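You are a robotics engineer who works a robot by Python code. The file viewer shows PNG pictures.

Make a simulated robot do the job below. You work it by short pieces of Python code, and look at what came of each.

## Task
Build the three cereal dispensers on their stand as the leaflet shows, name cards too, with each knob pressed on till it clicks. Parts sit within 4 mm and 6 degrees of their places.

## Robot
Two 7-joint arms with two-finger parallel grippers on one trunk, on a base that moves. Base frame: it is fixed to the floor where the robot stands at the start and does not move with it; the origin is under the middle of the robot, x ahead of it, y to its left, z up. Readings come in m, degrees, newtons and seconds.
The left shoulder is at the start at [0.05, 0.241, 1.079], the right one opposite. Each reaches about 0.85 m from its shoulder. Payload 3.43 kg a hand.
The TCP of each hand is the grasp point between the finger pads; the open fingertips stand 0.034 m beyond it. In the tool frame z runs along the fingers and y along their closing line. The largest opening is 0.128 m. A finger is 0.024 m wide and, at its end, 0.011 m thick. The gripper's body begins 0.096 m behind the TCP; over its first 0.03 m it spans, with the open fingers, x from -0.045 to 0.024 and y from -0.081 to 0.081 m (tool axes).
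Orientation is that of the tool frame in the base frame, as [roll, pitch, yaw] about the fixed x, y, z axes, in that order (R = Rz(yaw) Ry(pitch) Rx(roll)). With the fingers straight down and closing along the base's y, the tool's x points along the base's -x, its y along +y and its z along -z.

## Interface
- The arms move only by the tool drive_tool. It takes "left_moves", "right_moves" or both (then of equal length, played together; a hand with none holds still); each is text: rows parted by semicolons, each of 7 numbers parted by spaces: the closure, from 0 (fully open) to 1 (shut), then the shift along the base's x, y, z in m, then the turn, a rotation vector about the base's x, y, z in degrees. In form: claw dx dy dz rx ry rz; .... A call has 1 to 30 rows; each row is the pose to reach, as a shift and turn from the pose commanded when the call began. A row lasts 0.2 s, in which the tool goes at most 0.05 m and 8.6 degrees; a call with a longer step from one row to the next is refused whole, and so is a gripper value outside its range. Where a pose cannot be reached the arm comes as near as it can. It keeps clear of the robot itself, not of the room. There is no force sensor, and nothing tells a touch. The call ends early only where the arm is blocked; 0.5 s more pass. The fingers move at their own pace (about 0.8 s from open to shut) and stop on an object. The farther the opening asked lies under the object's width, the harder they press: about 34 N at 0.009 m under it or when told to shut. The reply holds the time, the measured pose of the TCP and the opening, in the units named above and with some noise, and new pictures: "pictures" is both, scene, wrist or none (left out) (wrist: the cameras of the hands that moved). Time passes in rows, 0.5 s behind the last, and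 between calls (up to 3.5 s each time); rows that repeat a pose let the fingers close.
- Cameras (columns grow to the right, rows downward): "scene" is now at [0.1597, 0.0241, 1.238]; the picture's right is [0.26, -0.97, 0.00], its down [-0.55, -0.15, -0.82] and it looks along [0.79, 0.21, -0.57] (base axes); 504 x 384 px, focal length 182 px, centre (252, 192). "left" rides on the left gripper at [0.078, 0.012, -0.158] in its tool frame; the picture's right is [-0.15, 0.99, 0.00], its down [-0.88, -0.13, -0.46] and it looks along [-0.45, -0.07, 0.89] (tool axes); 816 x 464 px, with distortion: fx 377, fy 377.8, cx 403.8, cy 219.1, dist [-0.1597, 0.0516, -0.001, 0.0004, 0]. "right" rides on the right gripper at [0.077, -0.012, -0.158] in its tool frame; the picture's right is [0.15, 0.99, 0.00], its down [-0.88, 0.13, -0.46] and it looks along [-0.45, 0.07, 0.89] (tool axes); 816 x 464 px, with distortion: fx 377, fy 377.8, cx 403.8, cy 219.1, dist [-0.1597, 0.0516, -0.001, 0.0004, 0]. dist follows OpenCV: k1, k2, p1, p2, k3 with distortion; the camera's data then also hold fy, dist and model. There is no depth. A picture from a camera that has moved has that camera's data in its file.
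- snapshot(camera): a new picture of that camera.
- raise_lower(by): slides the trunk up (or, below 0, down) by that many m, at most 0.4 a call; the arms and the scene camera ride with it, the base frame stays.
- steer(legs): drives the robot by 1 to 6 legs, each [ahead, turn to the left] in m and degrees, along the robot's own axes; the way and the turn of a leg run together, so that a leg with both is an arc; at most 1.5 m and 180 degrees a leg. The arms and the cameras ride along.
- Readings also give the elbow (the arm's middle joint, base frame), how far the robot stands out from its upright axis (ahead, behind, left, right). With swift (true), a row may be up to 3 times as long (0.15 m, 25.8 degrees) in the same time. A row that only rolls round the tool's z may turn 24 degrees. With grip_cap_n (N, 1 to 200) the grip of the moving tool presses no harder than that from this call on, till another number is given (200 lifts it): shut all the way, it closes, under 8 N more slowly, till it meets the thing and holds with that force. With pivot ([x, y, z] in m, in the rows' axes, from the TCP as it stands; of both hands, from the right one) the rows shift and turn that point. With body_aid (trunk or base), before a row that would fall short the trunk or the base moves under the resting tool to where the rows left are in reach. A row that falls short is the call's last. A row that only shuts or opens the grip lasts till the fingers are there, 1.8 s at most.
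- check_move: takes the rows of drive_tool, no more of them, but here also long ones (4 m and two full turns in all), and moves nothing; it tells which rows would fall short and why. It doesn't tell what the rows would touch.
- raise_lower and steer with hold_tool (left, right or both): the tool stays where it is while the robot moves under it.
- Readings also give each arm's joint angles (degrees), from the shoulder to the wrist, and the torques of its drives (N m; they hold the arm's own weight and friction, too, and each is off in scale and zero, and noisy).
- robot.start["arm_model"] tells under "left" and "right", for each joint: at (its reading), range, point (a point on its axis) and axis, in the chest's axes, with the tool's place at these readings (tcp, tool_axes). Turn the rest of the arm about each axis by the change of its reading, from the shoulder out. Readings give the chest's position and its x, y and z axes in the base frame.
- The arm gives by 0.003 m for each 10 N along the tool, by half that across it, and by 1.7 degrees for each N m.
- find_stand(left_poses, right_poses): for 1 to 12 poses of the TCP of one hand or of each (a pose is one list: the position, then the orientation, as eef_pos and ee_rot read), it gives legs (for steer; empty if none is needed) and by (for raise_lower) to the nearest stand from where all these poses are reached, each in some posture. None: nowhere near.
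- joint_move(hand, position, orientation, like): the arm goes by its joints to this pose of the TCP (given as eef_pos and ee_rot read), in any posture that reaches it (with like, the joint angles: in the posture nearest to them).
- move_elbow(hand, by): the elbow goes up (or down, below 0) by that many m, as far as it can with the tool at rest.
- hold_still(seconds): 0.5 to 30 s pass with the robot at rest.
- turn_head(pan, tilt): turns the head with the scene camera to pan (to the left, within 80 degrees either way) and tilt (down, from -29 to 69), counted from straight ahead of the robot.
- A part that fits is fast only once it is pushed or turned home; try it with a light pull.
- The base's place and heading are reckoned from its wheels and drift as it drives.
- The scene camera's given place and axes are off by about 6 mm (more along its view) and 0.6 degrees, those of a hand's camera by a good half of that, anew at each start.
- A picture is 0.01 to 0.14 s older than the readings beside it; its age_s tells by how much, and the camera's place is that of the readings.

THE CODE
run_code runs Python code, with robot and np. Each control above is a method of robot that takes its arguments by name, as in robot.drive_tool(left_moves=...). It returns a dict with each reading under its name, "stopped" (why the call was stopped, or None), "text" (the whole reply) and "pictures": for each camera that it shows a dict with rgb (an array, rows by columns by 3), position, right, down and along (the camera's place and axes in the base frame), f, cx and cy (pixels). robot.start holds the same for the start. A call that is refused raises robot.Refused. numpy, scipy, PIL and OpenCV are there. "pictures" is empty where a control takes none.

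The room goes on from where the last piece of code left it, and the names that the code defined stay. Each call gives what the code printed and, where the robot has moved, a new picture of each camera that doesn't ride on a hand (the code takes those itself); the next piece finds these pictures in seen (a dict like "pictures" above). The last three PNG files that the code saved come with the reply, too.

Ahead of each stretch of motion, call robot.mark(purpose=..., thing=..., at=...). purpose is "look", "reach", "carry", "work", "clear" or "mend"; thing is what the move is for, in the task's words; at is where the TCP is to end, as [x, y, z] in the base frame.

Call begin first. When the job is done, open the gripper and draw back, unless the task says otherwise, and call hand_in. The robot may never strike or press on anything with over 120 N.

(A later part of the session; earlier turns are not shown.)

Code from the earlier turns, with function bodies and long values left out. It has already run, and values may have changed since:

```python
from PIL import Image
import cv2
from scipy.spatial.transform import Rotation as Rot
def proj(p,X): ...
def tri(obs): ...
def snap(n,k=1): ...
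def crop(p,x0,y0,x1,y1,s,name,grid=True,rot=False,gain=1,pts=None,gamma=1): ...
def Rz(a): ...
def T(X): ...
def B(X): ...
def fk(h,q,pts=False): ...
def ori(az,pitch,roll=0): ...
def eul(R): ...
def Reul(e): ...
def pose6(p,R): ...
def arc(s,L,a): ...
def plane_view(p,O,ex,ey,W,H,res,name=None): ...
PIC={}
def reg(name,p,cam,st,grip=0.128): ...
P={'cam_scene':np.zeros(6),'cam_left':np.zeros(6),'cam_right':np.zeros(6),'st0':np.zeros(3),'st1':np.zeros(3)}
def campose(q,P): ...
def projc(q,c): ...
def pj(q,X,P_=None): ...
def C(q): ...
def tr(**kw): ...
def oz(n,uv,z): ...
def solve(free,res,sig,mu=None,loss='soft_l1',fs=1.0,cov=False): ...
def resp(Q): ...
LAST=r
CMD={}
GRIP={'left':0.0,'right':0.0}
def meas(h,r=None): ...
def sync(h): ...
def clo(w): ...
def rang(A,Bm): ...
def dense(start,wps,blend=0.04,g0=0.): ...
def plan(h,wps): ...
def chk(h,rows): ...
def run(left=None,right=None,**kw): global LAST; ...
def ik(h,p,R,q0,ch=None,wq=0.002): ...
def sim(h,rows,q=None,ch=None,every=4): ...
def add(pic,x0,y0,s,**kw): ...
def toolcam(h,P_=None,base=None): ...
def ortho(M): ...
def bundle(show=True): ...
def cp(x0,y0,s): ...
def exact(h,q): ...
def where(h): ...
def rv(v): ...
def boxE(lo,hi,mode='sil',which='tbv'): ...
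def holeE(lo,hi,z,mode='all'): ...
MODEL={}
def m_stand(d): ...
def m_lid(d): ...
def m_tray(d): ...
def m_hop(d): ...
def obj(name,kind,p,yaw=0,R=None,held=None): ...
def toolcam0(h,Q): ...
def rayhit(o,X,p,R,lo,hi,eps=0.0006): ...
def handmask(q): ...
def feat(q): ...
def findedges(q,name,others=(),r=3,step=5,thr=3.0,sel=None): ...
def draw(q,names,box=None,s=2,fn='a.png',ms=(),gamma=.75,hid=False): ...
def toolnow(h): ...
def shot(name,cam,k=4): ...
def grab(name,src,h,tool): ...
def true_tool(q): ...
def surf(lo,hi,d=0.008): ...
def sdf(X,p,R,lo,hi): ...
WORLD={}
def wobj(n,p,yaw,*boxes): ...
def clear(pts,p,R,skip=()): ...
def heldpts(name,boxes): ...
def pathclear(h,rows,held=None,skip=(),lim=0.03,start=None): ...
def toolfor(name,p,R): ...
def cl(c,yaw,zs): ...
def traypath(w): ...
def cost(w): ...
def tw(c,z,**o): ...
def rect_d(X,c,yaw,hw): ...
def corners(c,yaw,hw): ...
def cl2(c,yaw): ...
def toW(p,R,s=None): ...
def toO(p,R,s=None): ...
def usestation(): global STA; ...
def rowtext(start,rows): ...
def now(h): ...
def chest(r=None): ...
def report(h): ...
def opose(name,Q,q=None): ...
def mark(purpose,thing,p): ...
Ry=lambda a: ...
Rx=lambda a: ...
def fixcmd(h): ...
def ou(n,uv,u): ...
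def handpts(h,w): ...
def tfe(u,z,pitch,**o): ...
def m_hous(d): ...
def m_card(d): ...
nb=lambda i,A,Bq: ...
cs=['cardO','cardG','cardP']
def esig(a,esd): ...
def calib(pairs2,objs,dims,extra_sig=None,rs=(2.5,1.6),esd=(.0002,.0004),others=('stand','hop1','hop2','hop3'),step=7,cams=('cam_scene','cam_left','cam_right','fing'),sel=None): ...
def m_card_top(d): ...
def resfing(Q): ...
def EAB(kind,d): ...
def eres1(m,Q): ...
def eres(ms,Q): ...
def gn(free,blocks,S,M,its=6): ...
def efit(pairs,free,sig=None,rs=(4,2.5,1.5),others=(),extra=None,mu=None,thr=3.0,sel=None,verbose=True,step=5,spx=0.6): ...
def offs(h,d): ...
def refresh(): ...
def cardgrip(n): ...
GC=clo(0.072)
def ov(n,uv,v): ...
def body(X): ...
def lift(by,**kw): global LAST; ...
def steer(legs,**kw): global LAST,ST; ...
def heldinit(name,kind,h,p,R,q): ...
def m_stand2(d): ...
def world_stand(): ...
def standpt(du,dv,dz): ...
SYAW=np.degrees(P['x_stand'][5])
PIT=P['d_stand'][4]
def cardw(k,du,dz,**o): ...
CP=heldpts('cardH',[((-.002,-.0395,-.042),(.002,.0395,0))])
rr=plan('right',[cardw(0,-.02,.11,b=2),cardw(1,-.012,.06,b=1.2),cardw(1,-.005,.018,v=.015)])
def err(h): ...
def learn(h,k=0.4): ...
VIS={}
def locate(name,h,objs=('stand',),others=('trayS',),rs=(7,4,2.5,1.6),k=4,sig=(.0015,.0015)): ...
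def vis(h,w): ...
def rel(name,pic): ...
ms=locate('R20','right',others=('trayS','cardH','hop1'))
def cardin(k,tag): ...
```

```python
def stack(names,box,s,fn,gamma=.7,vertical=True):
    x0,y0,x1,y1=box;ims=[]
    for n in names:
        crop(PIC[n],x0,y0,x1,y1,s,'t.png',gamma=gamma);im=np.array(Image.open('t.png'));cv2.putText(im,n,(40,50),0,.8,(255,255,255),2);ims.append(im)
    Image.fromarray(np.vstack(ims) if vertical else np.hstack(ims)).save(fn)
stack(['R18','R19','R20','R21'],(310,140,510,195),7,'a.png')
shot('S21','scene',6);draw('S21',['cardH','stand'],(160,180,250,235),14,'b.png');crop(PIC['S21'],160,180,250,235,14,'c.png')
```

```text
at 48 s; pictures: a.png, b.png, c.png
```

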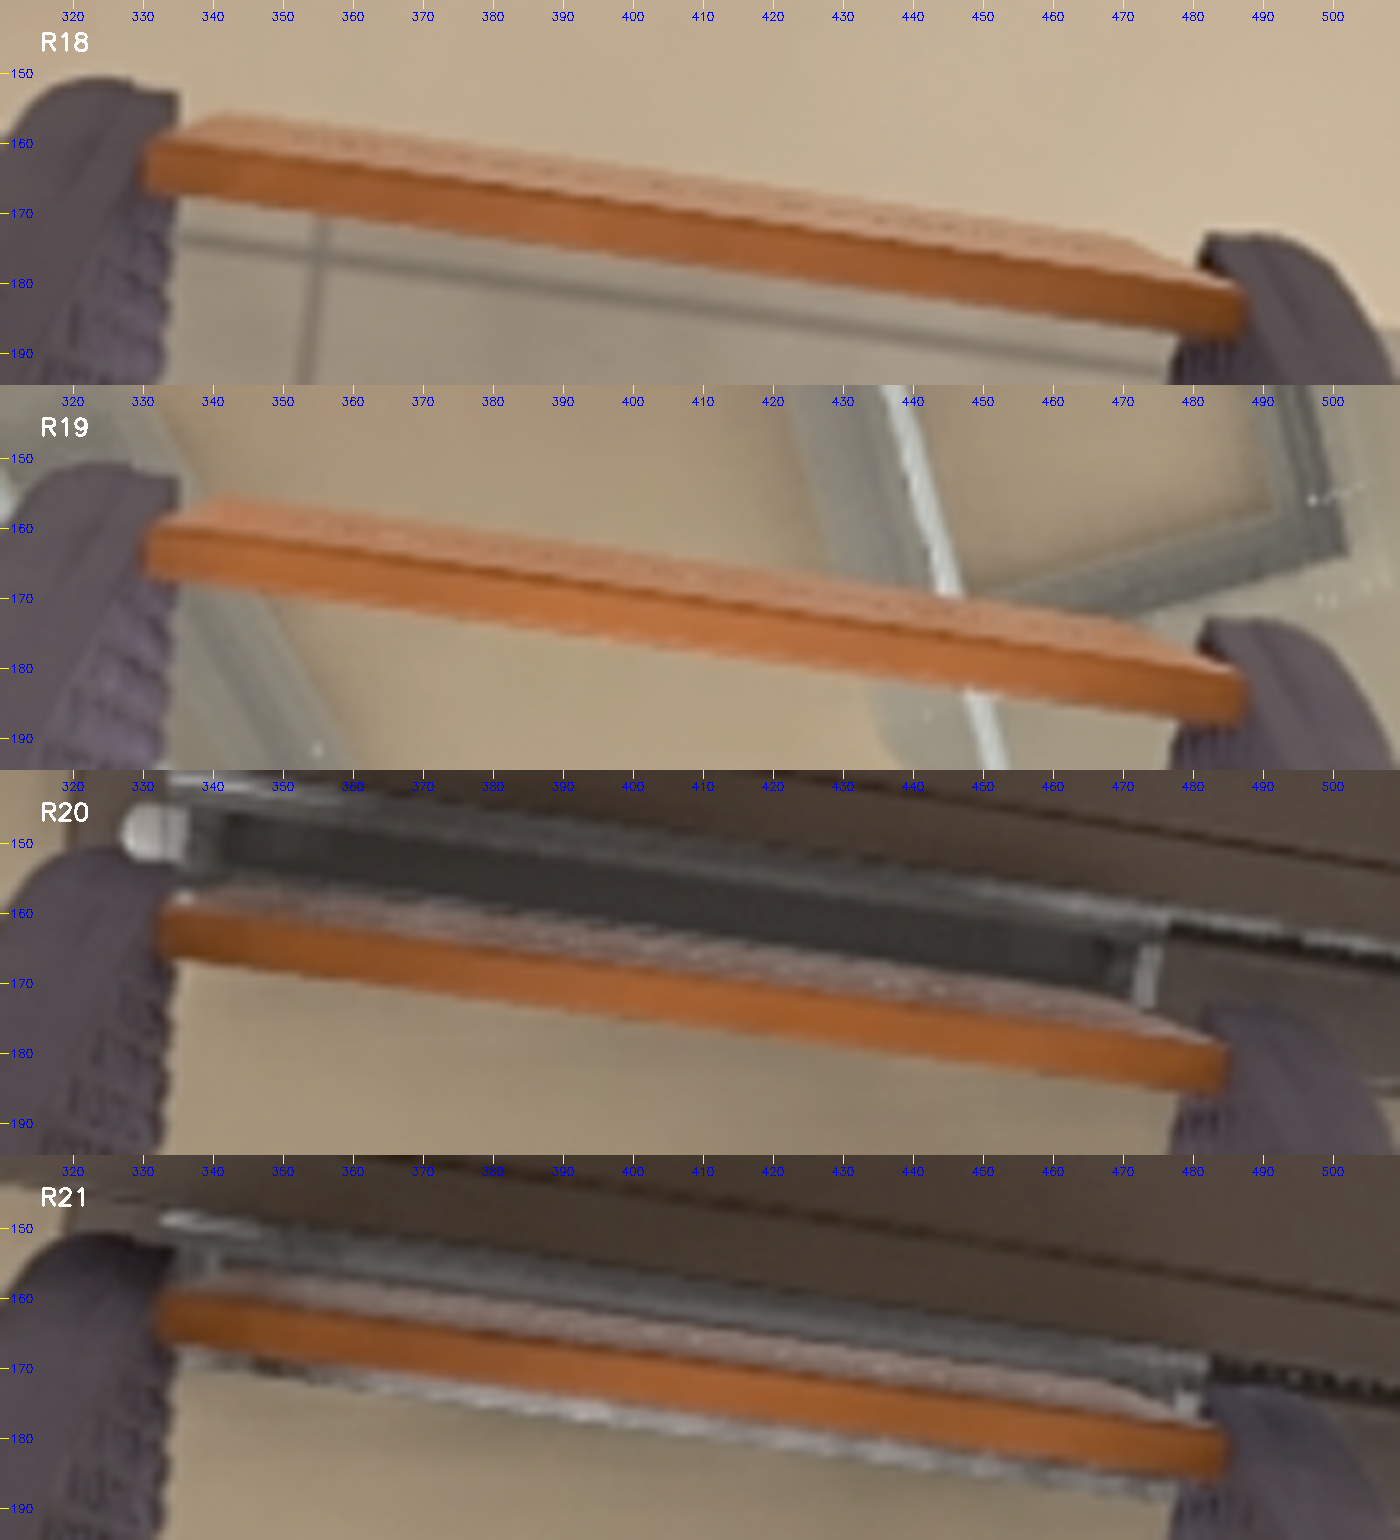

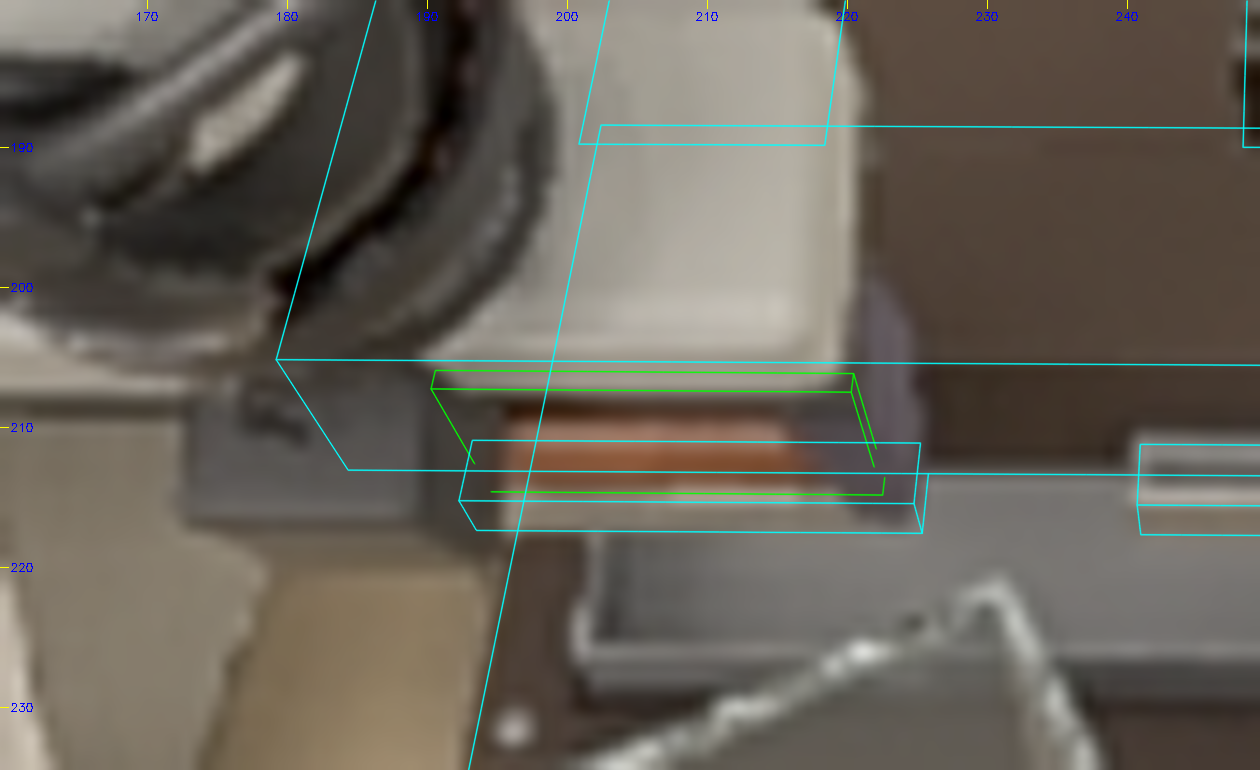

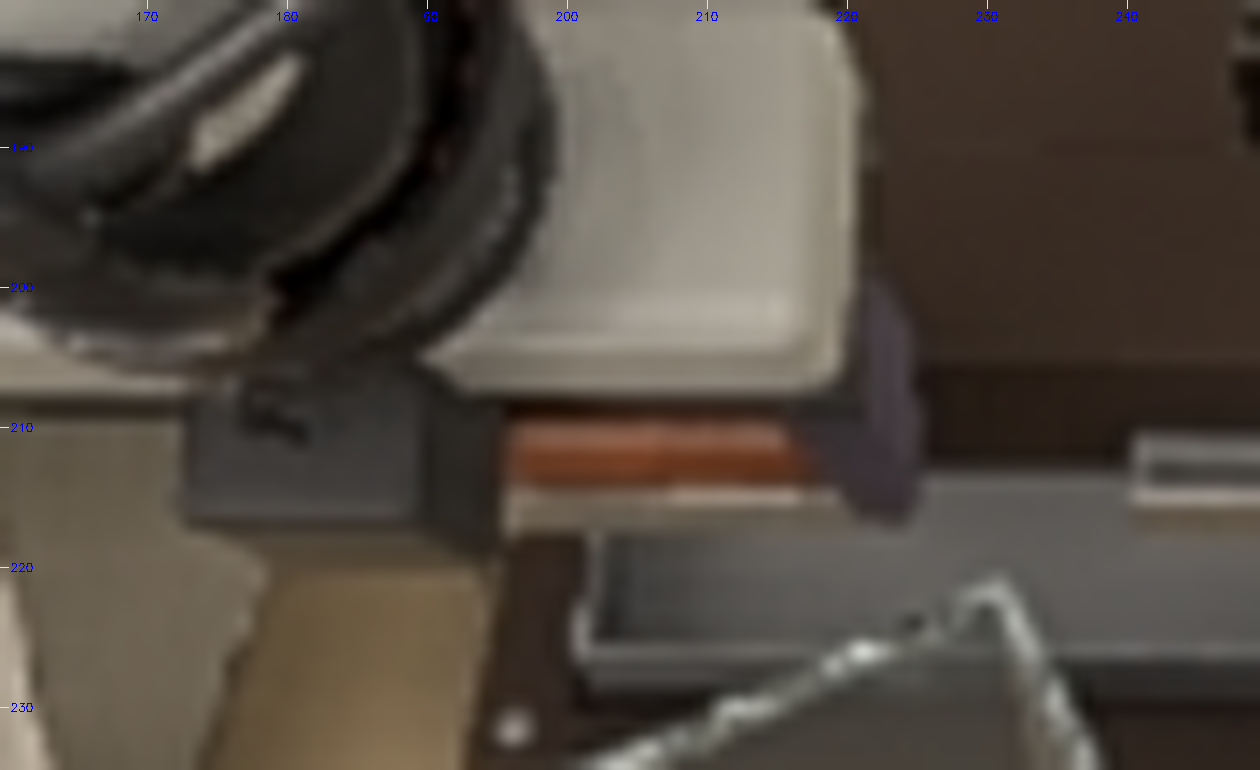

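```python
p,R=CMD['right'];p1=p+[0,0,.0042]
mark('clear','orange name card',p1+[-.01,0,.06])
rr=[(p1,R,GC),(p1,R,clo(.095))]+dense((p1,R),[(p1+[-.003,0,.02],R,dict(v=.015)),(p1+[-.03,-.03,.075],R)],g0=clo(.095))
run(right=rr)
obj('cardO','card',standpt(-P['d_stand'][0]-0.0064,PIT,-0.001),SYAW)
ms=locate('R22','right',others=('trayS','cardO','hop1'))
MODEL['card']=m_card_top
ms=efit([('R22','cardO')],['x_cardO'],{'x_cardO':np.array([.002,.002,.005,.03,.1,.02])},rs=(4,2.5,1.5),step=3);print(rel('cardO','R22'))
draw('R22',['cardO'],(250,60,470,190),7,'a.png',ms);crop(PIC['R22'],250,60,470,190,7,'b.png',gamma=.7)
```

```text
right at [0.6842 0.2026 0.9712] err mm [-1.  -1.3 -0.3] deg [-0.09 -0.31  0.15] w 0.095 
   q [106.4, -6.6, -97.6, 103.7, -91.3, 82.8, 110.2] tq [9.03, 1.24, 5.16, -1.7, -0.18, 0.19, 0.12] elbow [ 0.6923 -0.0857  1.2627] chest z 1.1758 stopped: None
R22/stand n432 0.23
vis offset mm [ 1.2 -1.5 -0.1] [0.06 0.02 0.14]
R22/cardO n65 0.17
x_cardO [0.731  0.2315 0.8826] rpy [ 0.55 -0.17  1.13] sd [ 0.1  0.4  1.7 18.7  9.9  2.6]
(array([-0.0835,  0.1355,  0.0008]), array([ 0.5474, -0.1701,  1.0738]))
at 50 s; pictures: scene, a.png, b.png
```

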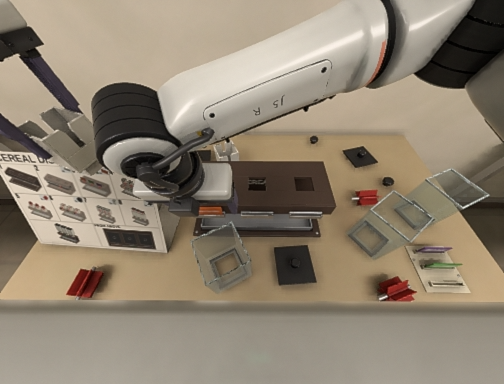

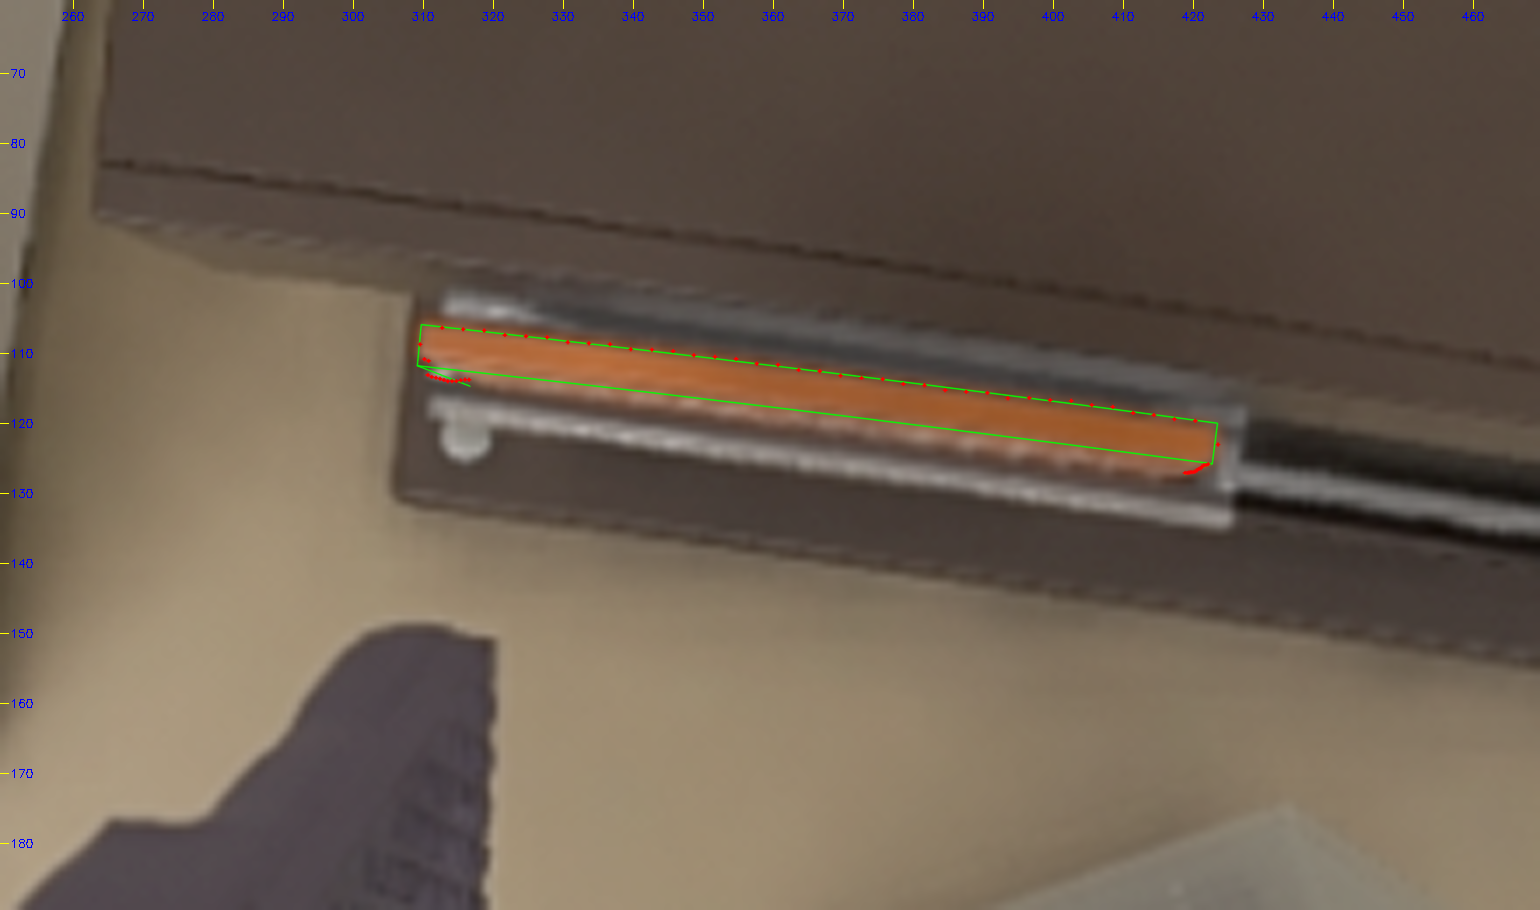

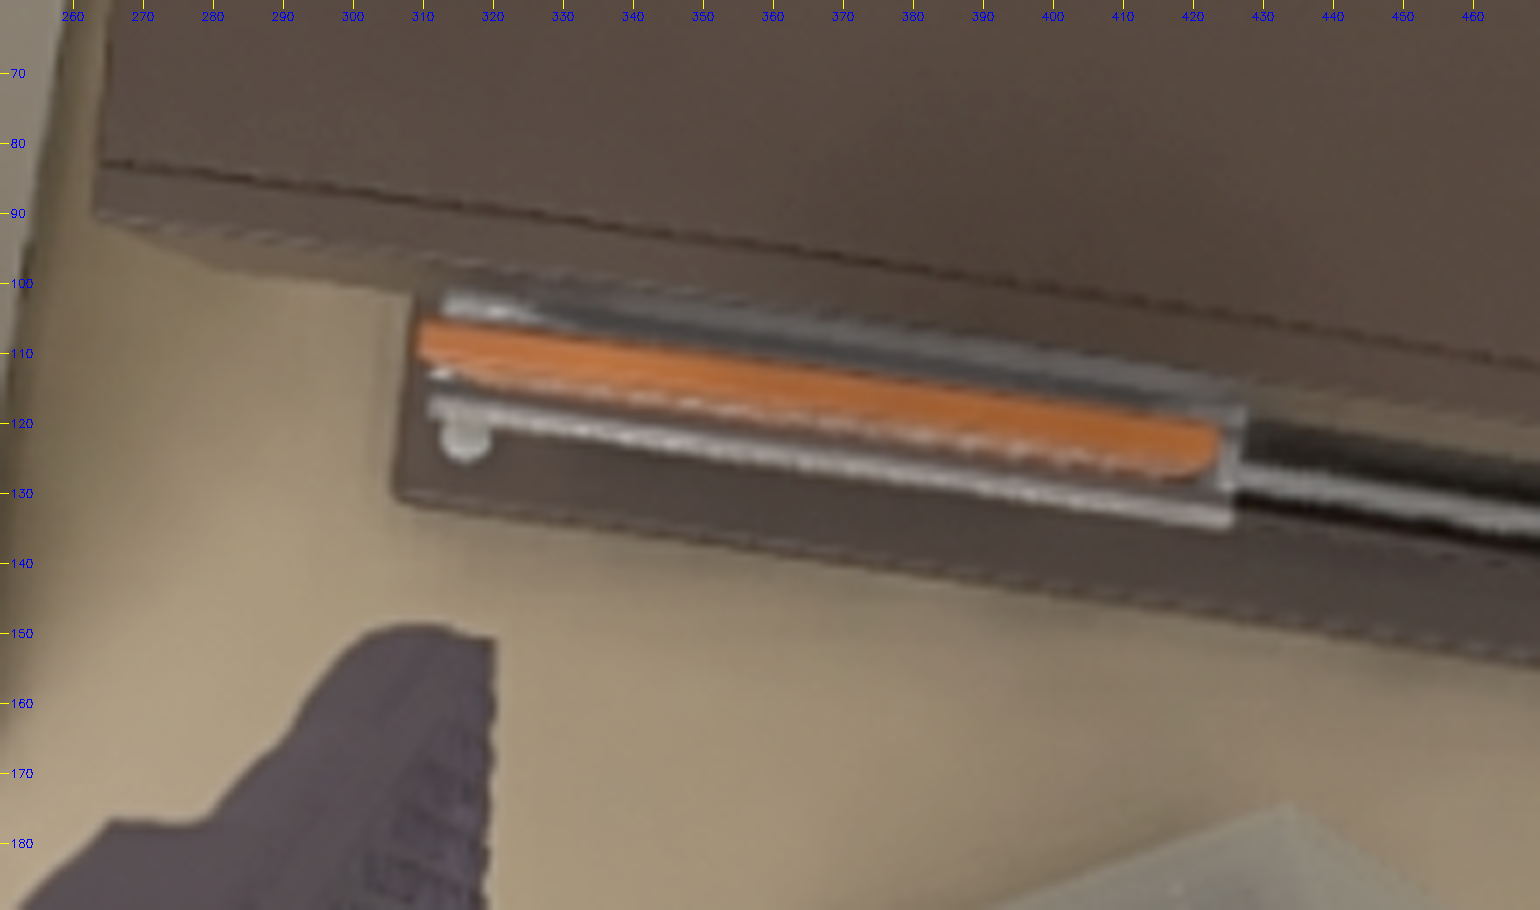

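```python
wobj('cardO',P['x_cardO'][:3],0,((-.002,-.0395,-.042),(.002,.0395,0)))
P['x_cardG']=np.r_[0.625,-0.4332,0.768,0,0,0.003];P['x_cardP']=np.r_[0.6695,-0.4332,0.768,0,0,0.003]
RC=ori(0.1,82)
def cardgrip(n): return np.array([P['x_'+n][0]-0.0114,P['x_'+n][1],0.777])
def tocard(n,via):
    pc=cardgrip(n)
    rr=plan('right',via+[(pc+[-.01,0.01,.17],RC,dict(g=clo(.098),b=2)),(pc+[-.002,0,.045],RC,dict(v=.035))]);pathclear('right',rr);chk('right',rr)
    mark('reach',{'cardG':'green','cardP':'purple'}[n]+' name card',pc);run(right=rr)
def m_rack(d): return boxE((-d[0],-d[1],-.003),(d[0],d[1],0)),[]
tocard('cardG',[((0.66,-0.1,0.975),ori(0,80),dict(b=3))])
shot('R23','right',4)
ms=efit([('R23','cardG'),('R23','cardP')],['x_cardG','x_cardP'],{'x_'+c:np.array([.003,.003,.0005,1e-5,1e-5,.005]) for c in cs},rs=(7,4,2),step=3)
draw('R23',['cardG','cardP'],(280,40,560,240),5,'a.png',ms)
```

```text
clear: fing-cardG 23mm@18
19 rows: right hand would fall short: row 7, 8, 9, 10, 11, 12, 13 (row 7: joint 4 at its end (1 is at the shoulder); short by 0.007 m and 0.0 degrees; another posture of the arm reaches the last pose; with body_aid the robot looks for a place from which the rows are in reach)
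right at [ 0.661  -0.0851  0.9718] err mm [ 49.4 348.1 149.8] deg [-0.24 -2.93  0.34] w 0.095 
   q [111.1, 54.9, -104.6, 144.1, -91.6, 81.9, 88.7] tq [6.41, -1.31, 4.09, -0.43, -0.17, -0.02, 0.2] elbow [ 0.584  -0.3851  1.2395] chest z 1.1761 stopped: None
R23/cardG n32 0.16 | R23/cardP n31 0.26
x_cardG [ 0.6249 -0.4331  0.768 ] rpy [ 0.    0.   -0.07] sd [0.2 0.9 0.5 0.  0.  3.5]
x_cardP [ 0.6696 -0.4333  0.768 ] rpy [0.   0.   0.08] sd [0.2 1.  0.5 0.  0.  3.5]
at 52 s; pictures: scene, a.png
```

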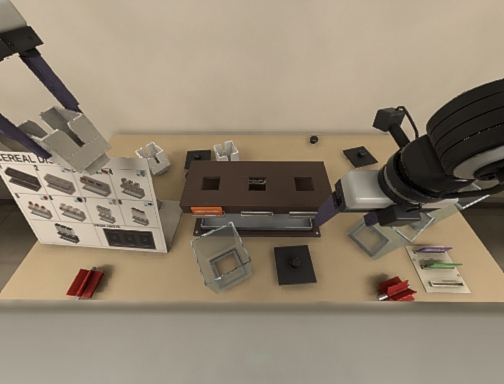

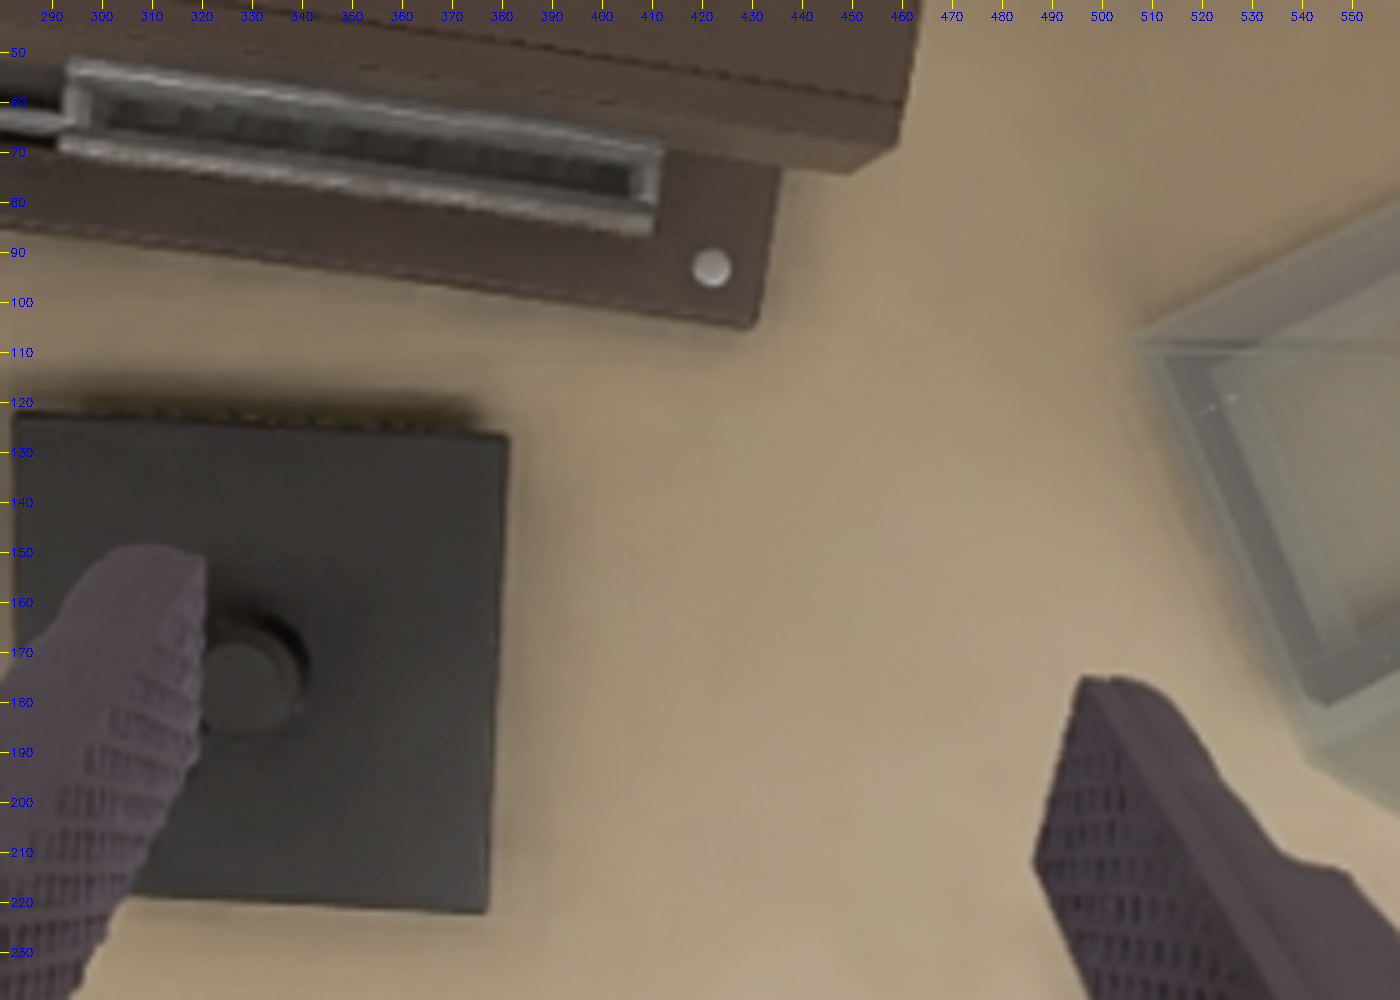

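```python
fixcmd('right');GRIP['right']=clo(.095)
def chk(h,rows,quiet=False):
    r=robot.check_move(**{h+'_moves':rowtext(CMD[h],rows if len(rows)<=30 else [rows[int(i)] for i in np.linspace(0,len(rows)-1,30)])})
    ok='every row is in reach' in r['text']
    if not ok or not quiet: print(h,len(rows),'rows:',r['text'])
    return ok
class Halt(Exception): pass
def go(left=None,right=None,**kw):
    for h,x in (('left',left),('right',right)):
        if x and not chk(h,x,True): raise Halt('not in reach')
    if not run(left=left,right=right,**kw): raise Halt('stopped')
    for h,x in (('left',left),('right',right)):
        if x and np.linalg.norm(err(h)[0])>0.012: print(LAST['text']);raise Halt('fell short')
def tocard(n,via):
    pc=cardgrip(n)
    rr=plan('right',via+[(pc+[0,0.005,.165],RC,dict(g=clo(.098),b=2)),(pc+[-.002,0,.045],RC,dict(v=.035))]);pathclear('right',rr)
    mark('reach',{'cardG':'green','cardP':'purple'}[n]+' name card',pc);go(right=rr)
tocard('cardG',[((0.69,-0.23,0.96),ori(0,81),dict(b=3))])
shot('R23','right',4)
ms=efit([('R23','cardG'),('R23','cardP')],['x_cardG','x_cardP'],{'x_'+c:np.array([.003,.003,.0005,1e-5,1e-5,.005]) for c in cs},rs=(7,4,2),step=3)
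draw('R23',['cardG','cardP'],(280,40,560,240),5,'a.png',ms)
```

```text
clear: fing-cardG 23mm@12, fing-hop2 24mm@6
right at [ 0.6136 -0.4329  0.8202] err mm [ 2.1  0.2 -1.8] deg [ 0.16  0.4  -0.05] w 0.0977 
   q [107.6, 115.6, -124.1, 113.5, -104.7, 69.0, 2.4] tq [0.49, -2.28, 5.35, 1.81, -0.02, -0.04, 0.24] elbow [ 0.291  -0.433   1.1279] chest z 1.1761 stopped: None
R23/cardG n77 0.21 | R23/cardP n92 0.38
x_cardG [ 0.6235 -0.4312  0.7675] rpy [ 0.    0.   -0.18] sd [0.1 0.1 0.4 0.  0.  2.2]
x_cardP [ 0.6685 -0.4313  0.7683] rpy [ 0.    0.   -0.03] sd [0.  0.2 0.5 0.  0.  1.9]
at 55 s; pictures: scene, a.png
```

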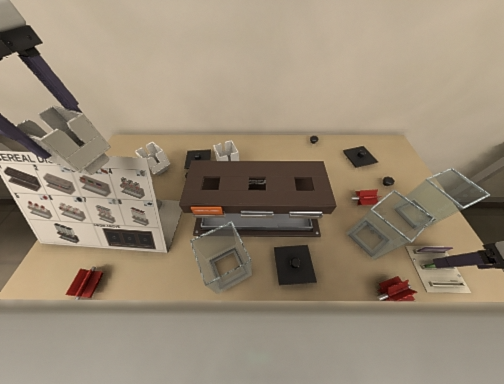

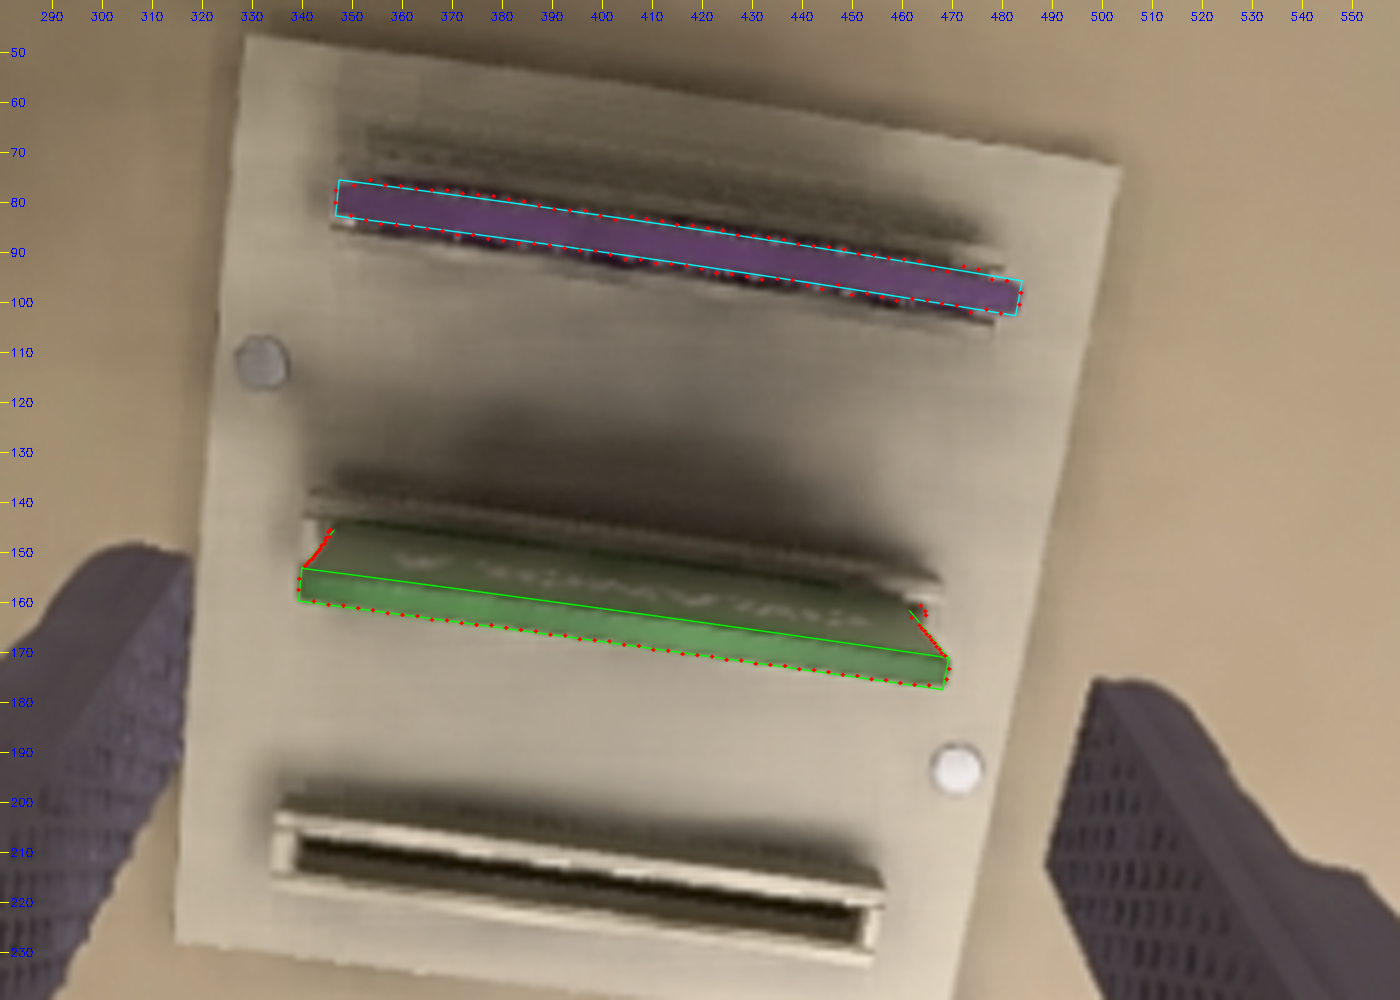

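```python
def m_card_h(d):
    t,w,h=d;return boxE((-t,-w,-h),(t,w,0),'sil','b')+boxE((-t,-w,-h),(t,w,0),'all','t'),[((-t,-w,-h),(t,w,0))]
MODEL['cardh']=m_card_h;P['d_cardh']=P['d_card'].copy()
def fitcard(pic,fn=None):
    q=PIC[pic];m=handmask(q).copy();q['mask']=np.zeros_like(m)
    ms=efit([(pic,'cardH')],['x_cardH'],{'x_cardH':np.array([.002,.0007,.005,.003,.03,.005])},rs=(4,2.5,1.5),step=2,sel=lambda i,A,Bq:not(A[2]<-.01 and A[1]==Bq[1]),verbose=False)
    q['mask']=m;p,R=opose('cardH',P,q);tp,tR=true_tool(q);print('card from tcp',p-tp,np.round(eul(R),2),'res %.2f'%np.median(np.abs(eres(ms,P)[0])))
    if fn: draw(pic,['cardH'],(300,120,520,220),7,fn,ms)
def takecard(n,tag):
    learn('right',.7);pc=cardgrip(n)
    go(right=plan('right',[(pc+[0,0,.01],RC,dict(v=.02,g=clo(.092))),(pc,RC,dict(v=.006))]))
    shot(tag+'a','right',3)
    efit([(tag+'a',n)],['x_'+n],{'x_'+n:np.array([.002,.002,.001,1e-5,1e-5,.005])},rs=(4,2),step=3)
    d=P['x_'+n][:3]-true_tool(PIC[tag+'a'])[0];print('card-tcp',d)
    if abs(d[0]-0.0114)>0.0014:
        pc=pc+[d[0]-0.0114,0,0];go(right=[(pc,RC,clo(.092))])
    go(right=[(pc,RC,1.0)])
    shot(tag+'b','right',3);heldinit('cardH','cardh','right',P['x_'+n][:3],Rz(0),PIC[tag+'b']);P['x_cardH'][1]=-.0003;fitcard(tag+'b','a.png')
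    WORLD.pop(n,None);return pc
pc=takecard('cardG','R24')
```

```text
right at [ 0.6126 -0.4319  0.7774] err mm [ 0.6 -0.7  0.4] deg [ 0.11  0.3  -0.11] w 0.0915 
   q [101.1, 110.6, -129.5, 110.1, -105.4, 56.7, 5.1] tq [1.8, -1.23, 5.01, 1.68, 0.11, -0.07, 0.15] elbow [ 0.3097 -0.44    1.1452] chest z 1.1771 stopped: None
R24a/cardG n85 0.14
x_cardG [ 0.625  -0.4318  0.7662] rpy [ 0.    0.   -0.15] sd [0.1 0.1 0.4 0.  0.  1.9]
card-tcp [ 0.0123  0.0001 -0.0112]
right at [ 0.6127 -0.4318  0.7775] err mm [ 0.6 -0.5  0.5] deg [ 0.12  0.29 -0.13] w 0.0789 
   q [101.2, 110.6, -129.5, 110.1, -105.4, 56.8, 5.1] tq [1.13, -1.97, 5.17, 1.41, 0.08, -0.11, 0.19] elbow [ 0.3069 -0.4392  1.1458] chest z 1.1771 stopped: None
card from tcp [ 0.0125  0.0006 -0.0103] [-0.   -0.17 -0.18] res 0.11
at 58 s; pictures: scene, a.png
```

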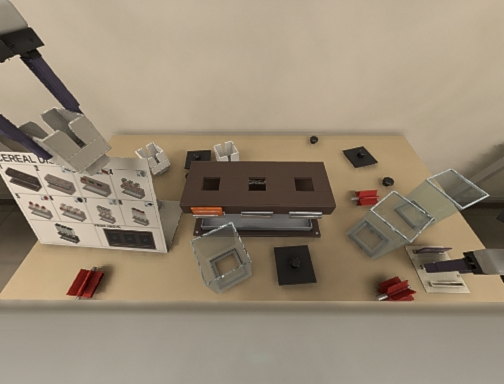

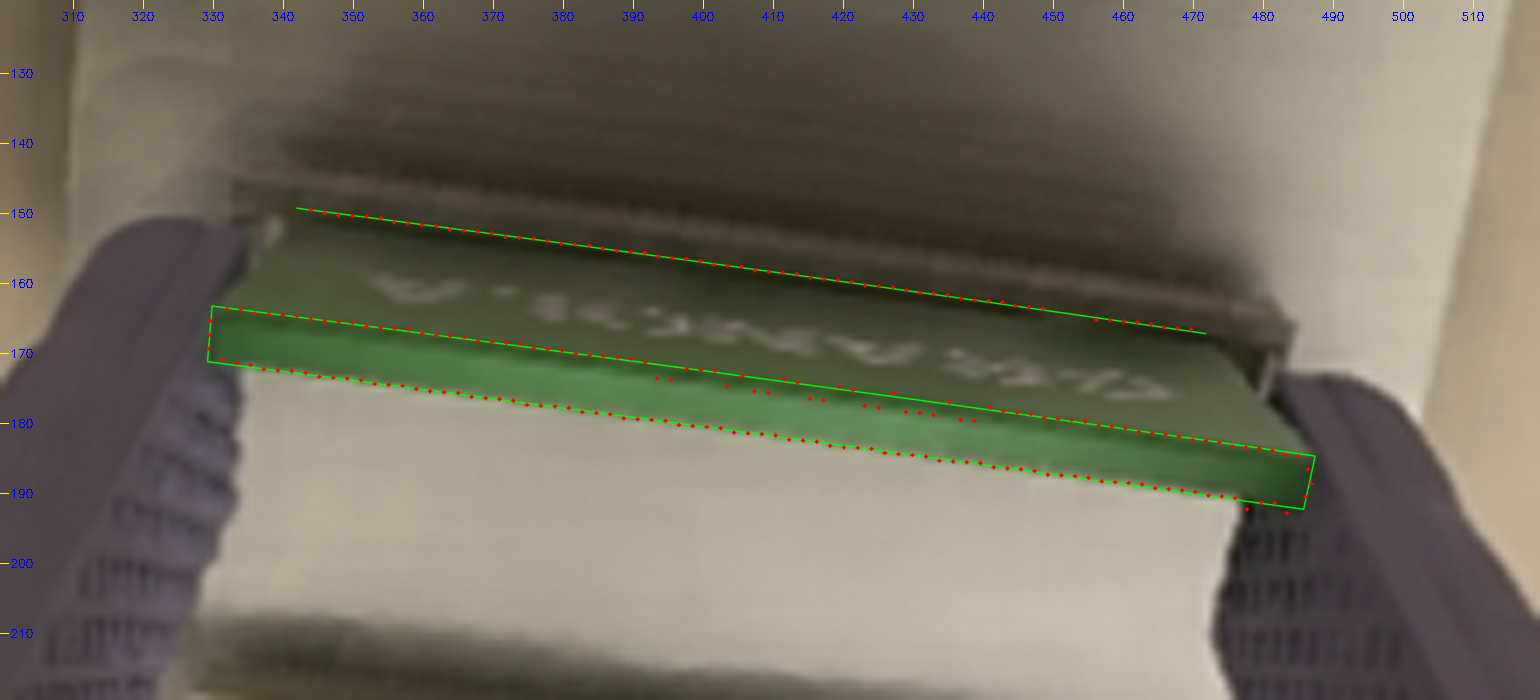

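```python
def carrycard(k,pc,tag,name):
    global CP
    CP=heldpts('cardH',[((-.002,-.0395,-.042),(.002,.0395,0))])
    wp=[(pc+[0,0,.016],RC,dict(v=.012,b=.6)),(pc+[0,0.005,.185],RC,dict(v=.036,b=2)),((0.70,-0.24,0.98),RC,dict(v=.036,b=2)),cardw(k,-.012,.075,b=1.5,v=.036),cardw(k,-.005,.022,v=.018)]
    rr=plan('right',wp);pathclear('right',rr,(CP,.079))
    mark('carry',name+' name card',cardw(k,0,0)[0]);go(right=rr)
    ms=locate(tag,'right',others=('trayS','cardH','hop1'));fitcard(tag,'a.png')
    print(rel('cardH',tag),'want',-P['d_stand'][0]-0.0064,k*PIT);draw(tag,['stand','cardH'],fn='b.png',ms=ms)
carrycard(0,pc,'R25','green')
```

```text
clear: held-rack -4mm@0, fing-stand 7mm@24, held-table 9mm@0, held-holders 9mm@24, held-stand 9mm@24, fing-rack 13mm@0, fing-hop1 20mm@24, fing-table 26mm@0, held-hop2 26mm@8, fing-holders 28mm@24
right at [0.7114 0.0957 0.9131] err mm [-3.2  0.2  0. ] deg [-0.17 -0.17 -0.38] w 0.0789 
   q [95.8, 15.3, -100.5, 113.7, -96.2, 80.7, 99.8] tq [9.96, 0.29, 5.32, 0.41, -0.21, 0.03, 0.25] elbow [ 0.7018 -0.2009  1.1999] chest z 1.1752 stopped: None
R25/stand n346 0.27
vis offset mm [ 0.6 -0.6 -0.1] [-0.01  0.02  0.13]
card from tcp [ 0.0126  0.0005 -0.0101] [-0.17 -0.03 -0.18] res 0.14
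(array([-0.09  , -0.0005,  0.0212]), array([-0.1706, -0.0287, -0.2378])) want -0.08255796422850038 0.0
at 63 s; pictures: scene, a.png, b.png
```

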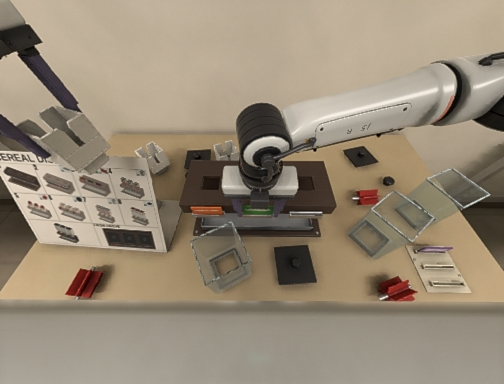

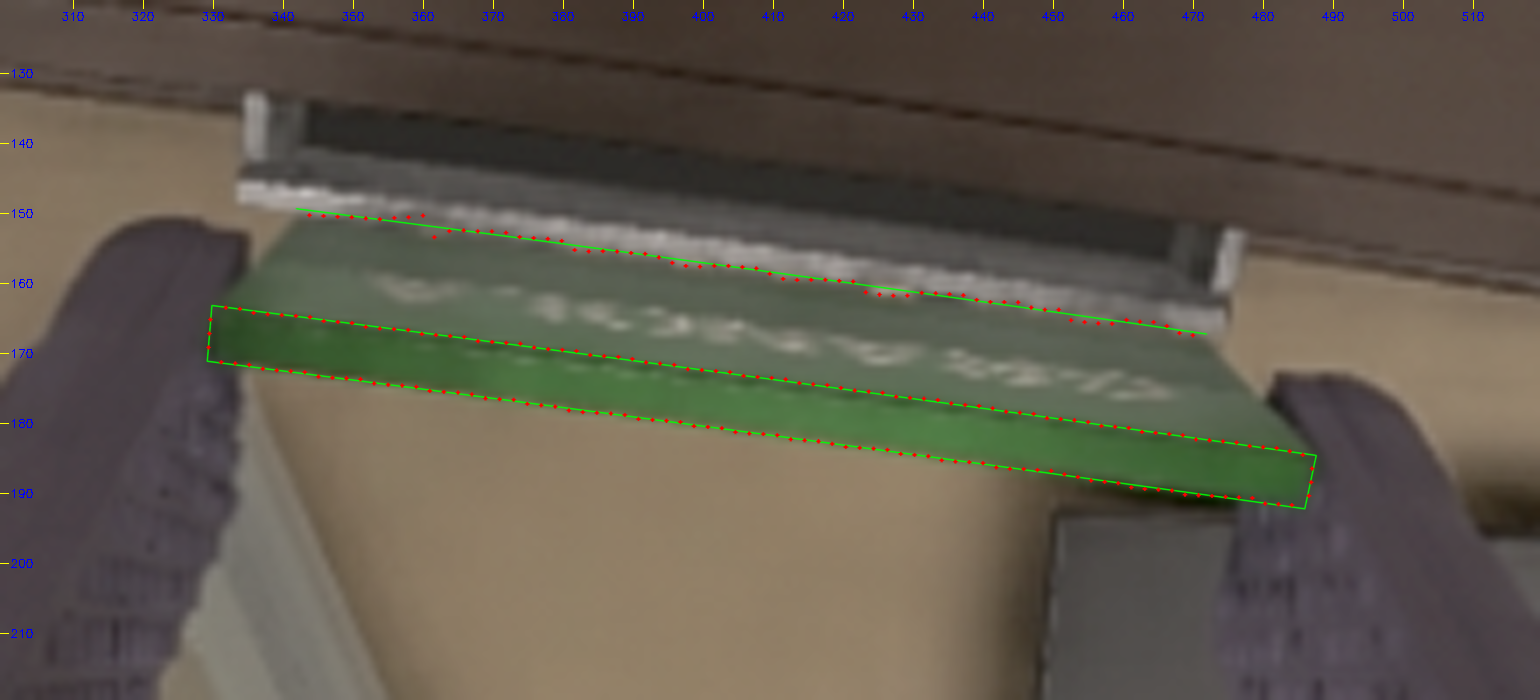

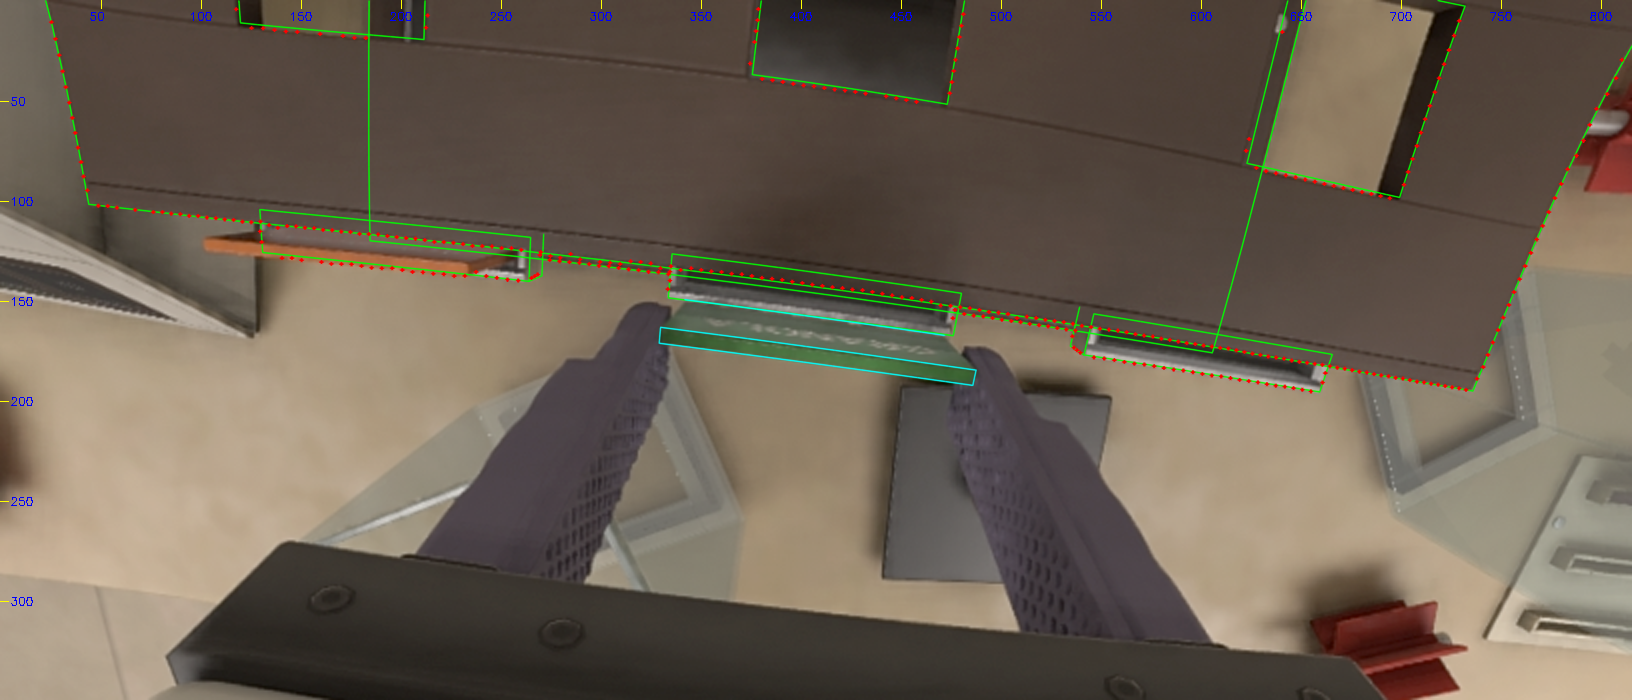

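```python
def cardin(k,tag):
    learn('right',.7)
    rr=plan('right',[vis('right',cardw(k,-.0004,.0155,n=2,b=0)),vis('right',cardw(k,-.0002,.0125,n=1,b=0)),vis('right',cardw(k,0,.0012,v=.005))])
    go(right=rr)
    ms=locate(tag,'right',others=('trayS','cardH','hop1'));fitcard(tag,'a.png')
    print(rel('cardH',tag),'want',-P['d_stand'][0]-0.0064,k*PIT)
cardin(0,'R26')
```

```text
right at [0.7198 0.0973 0.8937] err mm [0.9 1.3 1.5] deg [-0.08 -0.06 -0.15] w 0.0789 
   q [93.7, 14.9, -102.4, 111.7, -98.8, 79.1, 98.9] tq [9.16, -0.12, 4.68, -0.18, -0.17, -0.03, 0.14] elbow [ 0.7003 -0.2033  1.1862] chest z 1.1752 stopped: None
R26/stand n306 0.28
vis offset mm [ 0.4 -0.5  1.8] [0.36 0.01 0.  ]
card from tcp [ 0.0126  0.0006 -0.0101] [ 0.29 -0.07 -0.22] res 0.22
(array([-0.0818,  0.0013,  0.0036]), array([ 0.29  , -0.069 , -0.2784])) want -0.08255796422850038 0.0
at 65 s; pictures: scene, a.png
```

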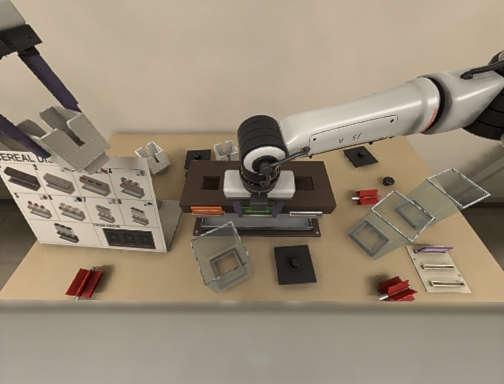

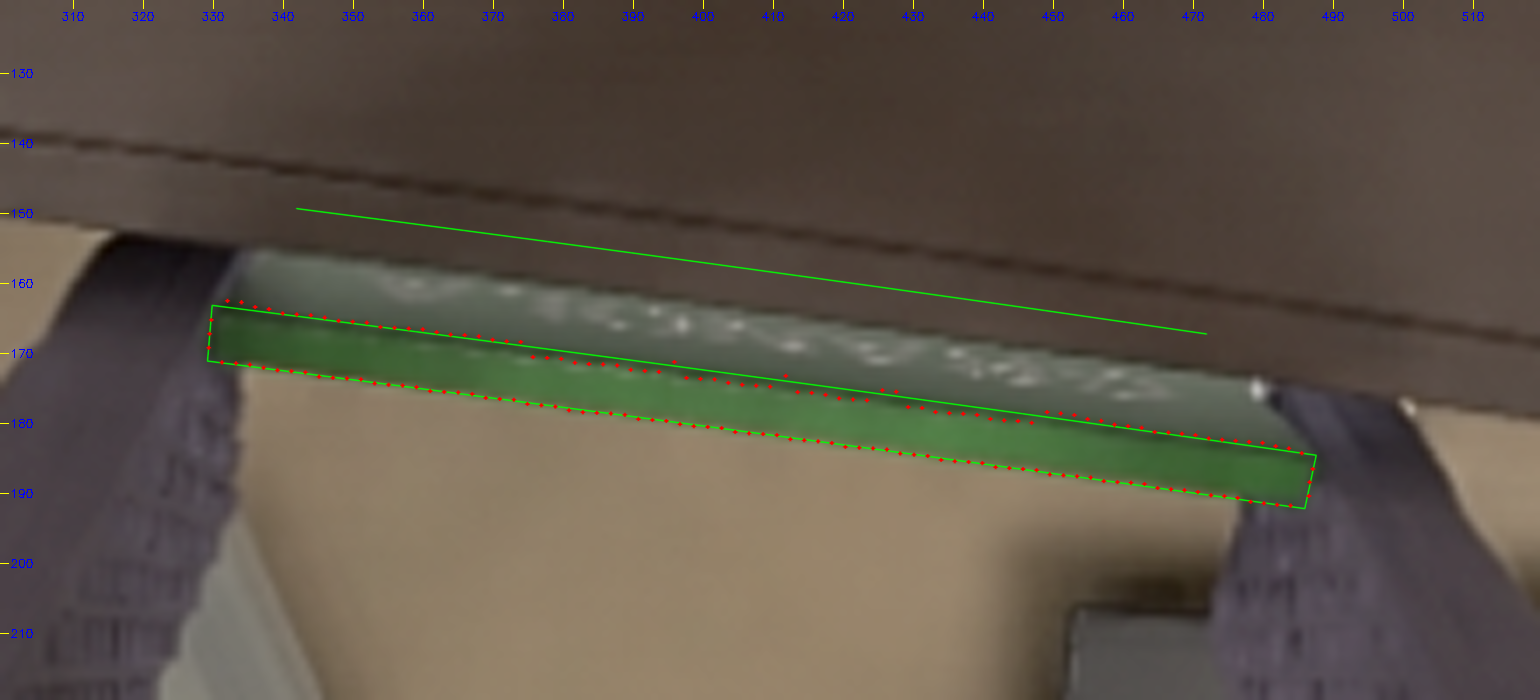

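```python
def letcard(k,n,name):
    p,R=CMD['right'];mark('clear',name+' name card',p+[-.01,0,.06])
    obj(n,'card',standpt(-P['d_stand'][0]-0.0064,k*PIT,0),SYAW)
    go(right=[(p,R,clo(.093))])
    return p,R
p,R=letcard(0,'cardG','green')
tocard('cardP',[(p+[-.002,0,.02],R,dict(v=.015)),(p+[-.015,-.02,.07],R),((0.70,-0.23,0.965),RC,dict(b=3))])
wobj('cardG',P['x_cardG'][:3],0,((-.002,-.0395,-.042),(.002,.0395,0)))
shot('R27','right',4);shot('S27','scene',4)
ms=efit([('R27','cardP')],['x_cardP'],{'x_cardP':np.array([.003,.003,.0005,1e-5,1e-5,.005])},rs=(6,4,2),step=3)
draw('R27',['cardP'],(280,40,560,240),4,'a.png',ms);draw('S27',['cardG'],(170,185,350,240),8,'b.png')
```

```text
right at [0.7202 0.0971 0.8912] err mm [ 1.3  1.  -1. ] deg [-0.09  0.13  0.15] w 0.0927 
   q [93.5, 14.9, -102.4, 111.5, -98.7, 79.0, 98.2] tq [10.12, 0.05, 5.2, 0.28, -0.09, 0.07, 0.18] elbow [ 0.7029 -0.2029  1.1882] chest z 1.1751 stopped: None
clear: fing-stand 4mm@0, fing-holders 14mm@0, fing-hop1 17mm@0, fing-hop2 19mm@14, fing-cardP 22mm@18
right at [ 0.6547 -0.4289  0.8192] err mm [-0.4  2.3 -2.8] deg [-0.09  0.46  0.02] w 0.098 
   q [90.9, 104.1, -113.0, 109.4, -99.0, 61.8, 7.7] tq [2.2, 0.19, 5.04, 1.25, -0.04, -0.14, 0.26] elbow [ 0.3468 -0.4476  1.1601] chest z 1.1709 stopped: None
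R27/cardP n77 0.20
x_cardP [ 0.6691 -0.4317  0.7681] rpy [ 0.    0.   -0.09] sd [0.1 0.1 0.4 0.  0.  2.1]
at 70 s; pictures: scene, a.png, b.png
```

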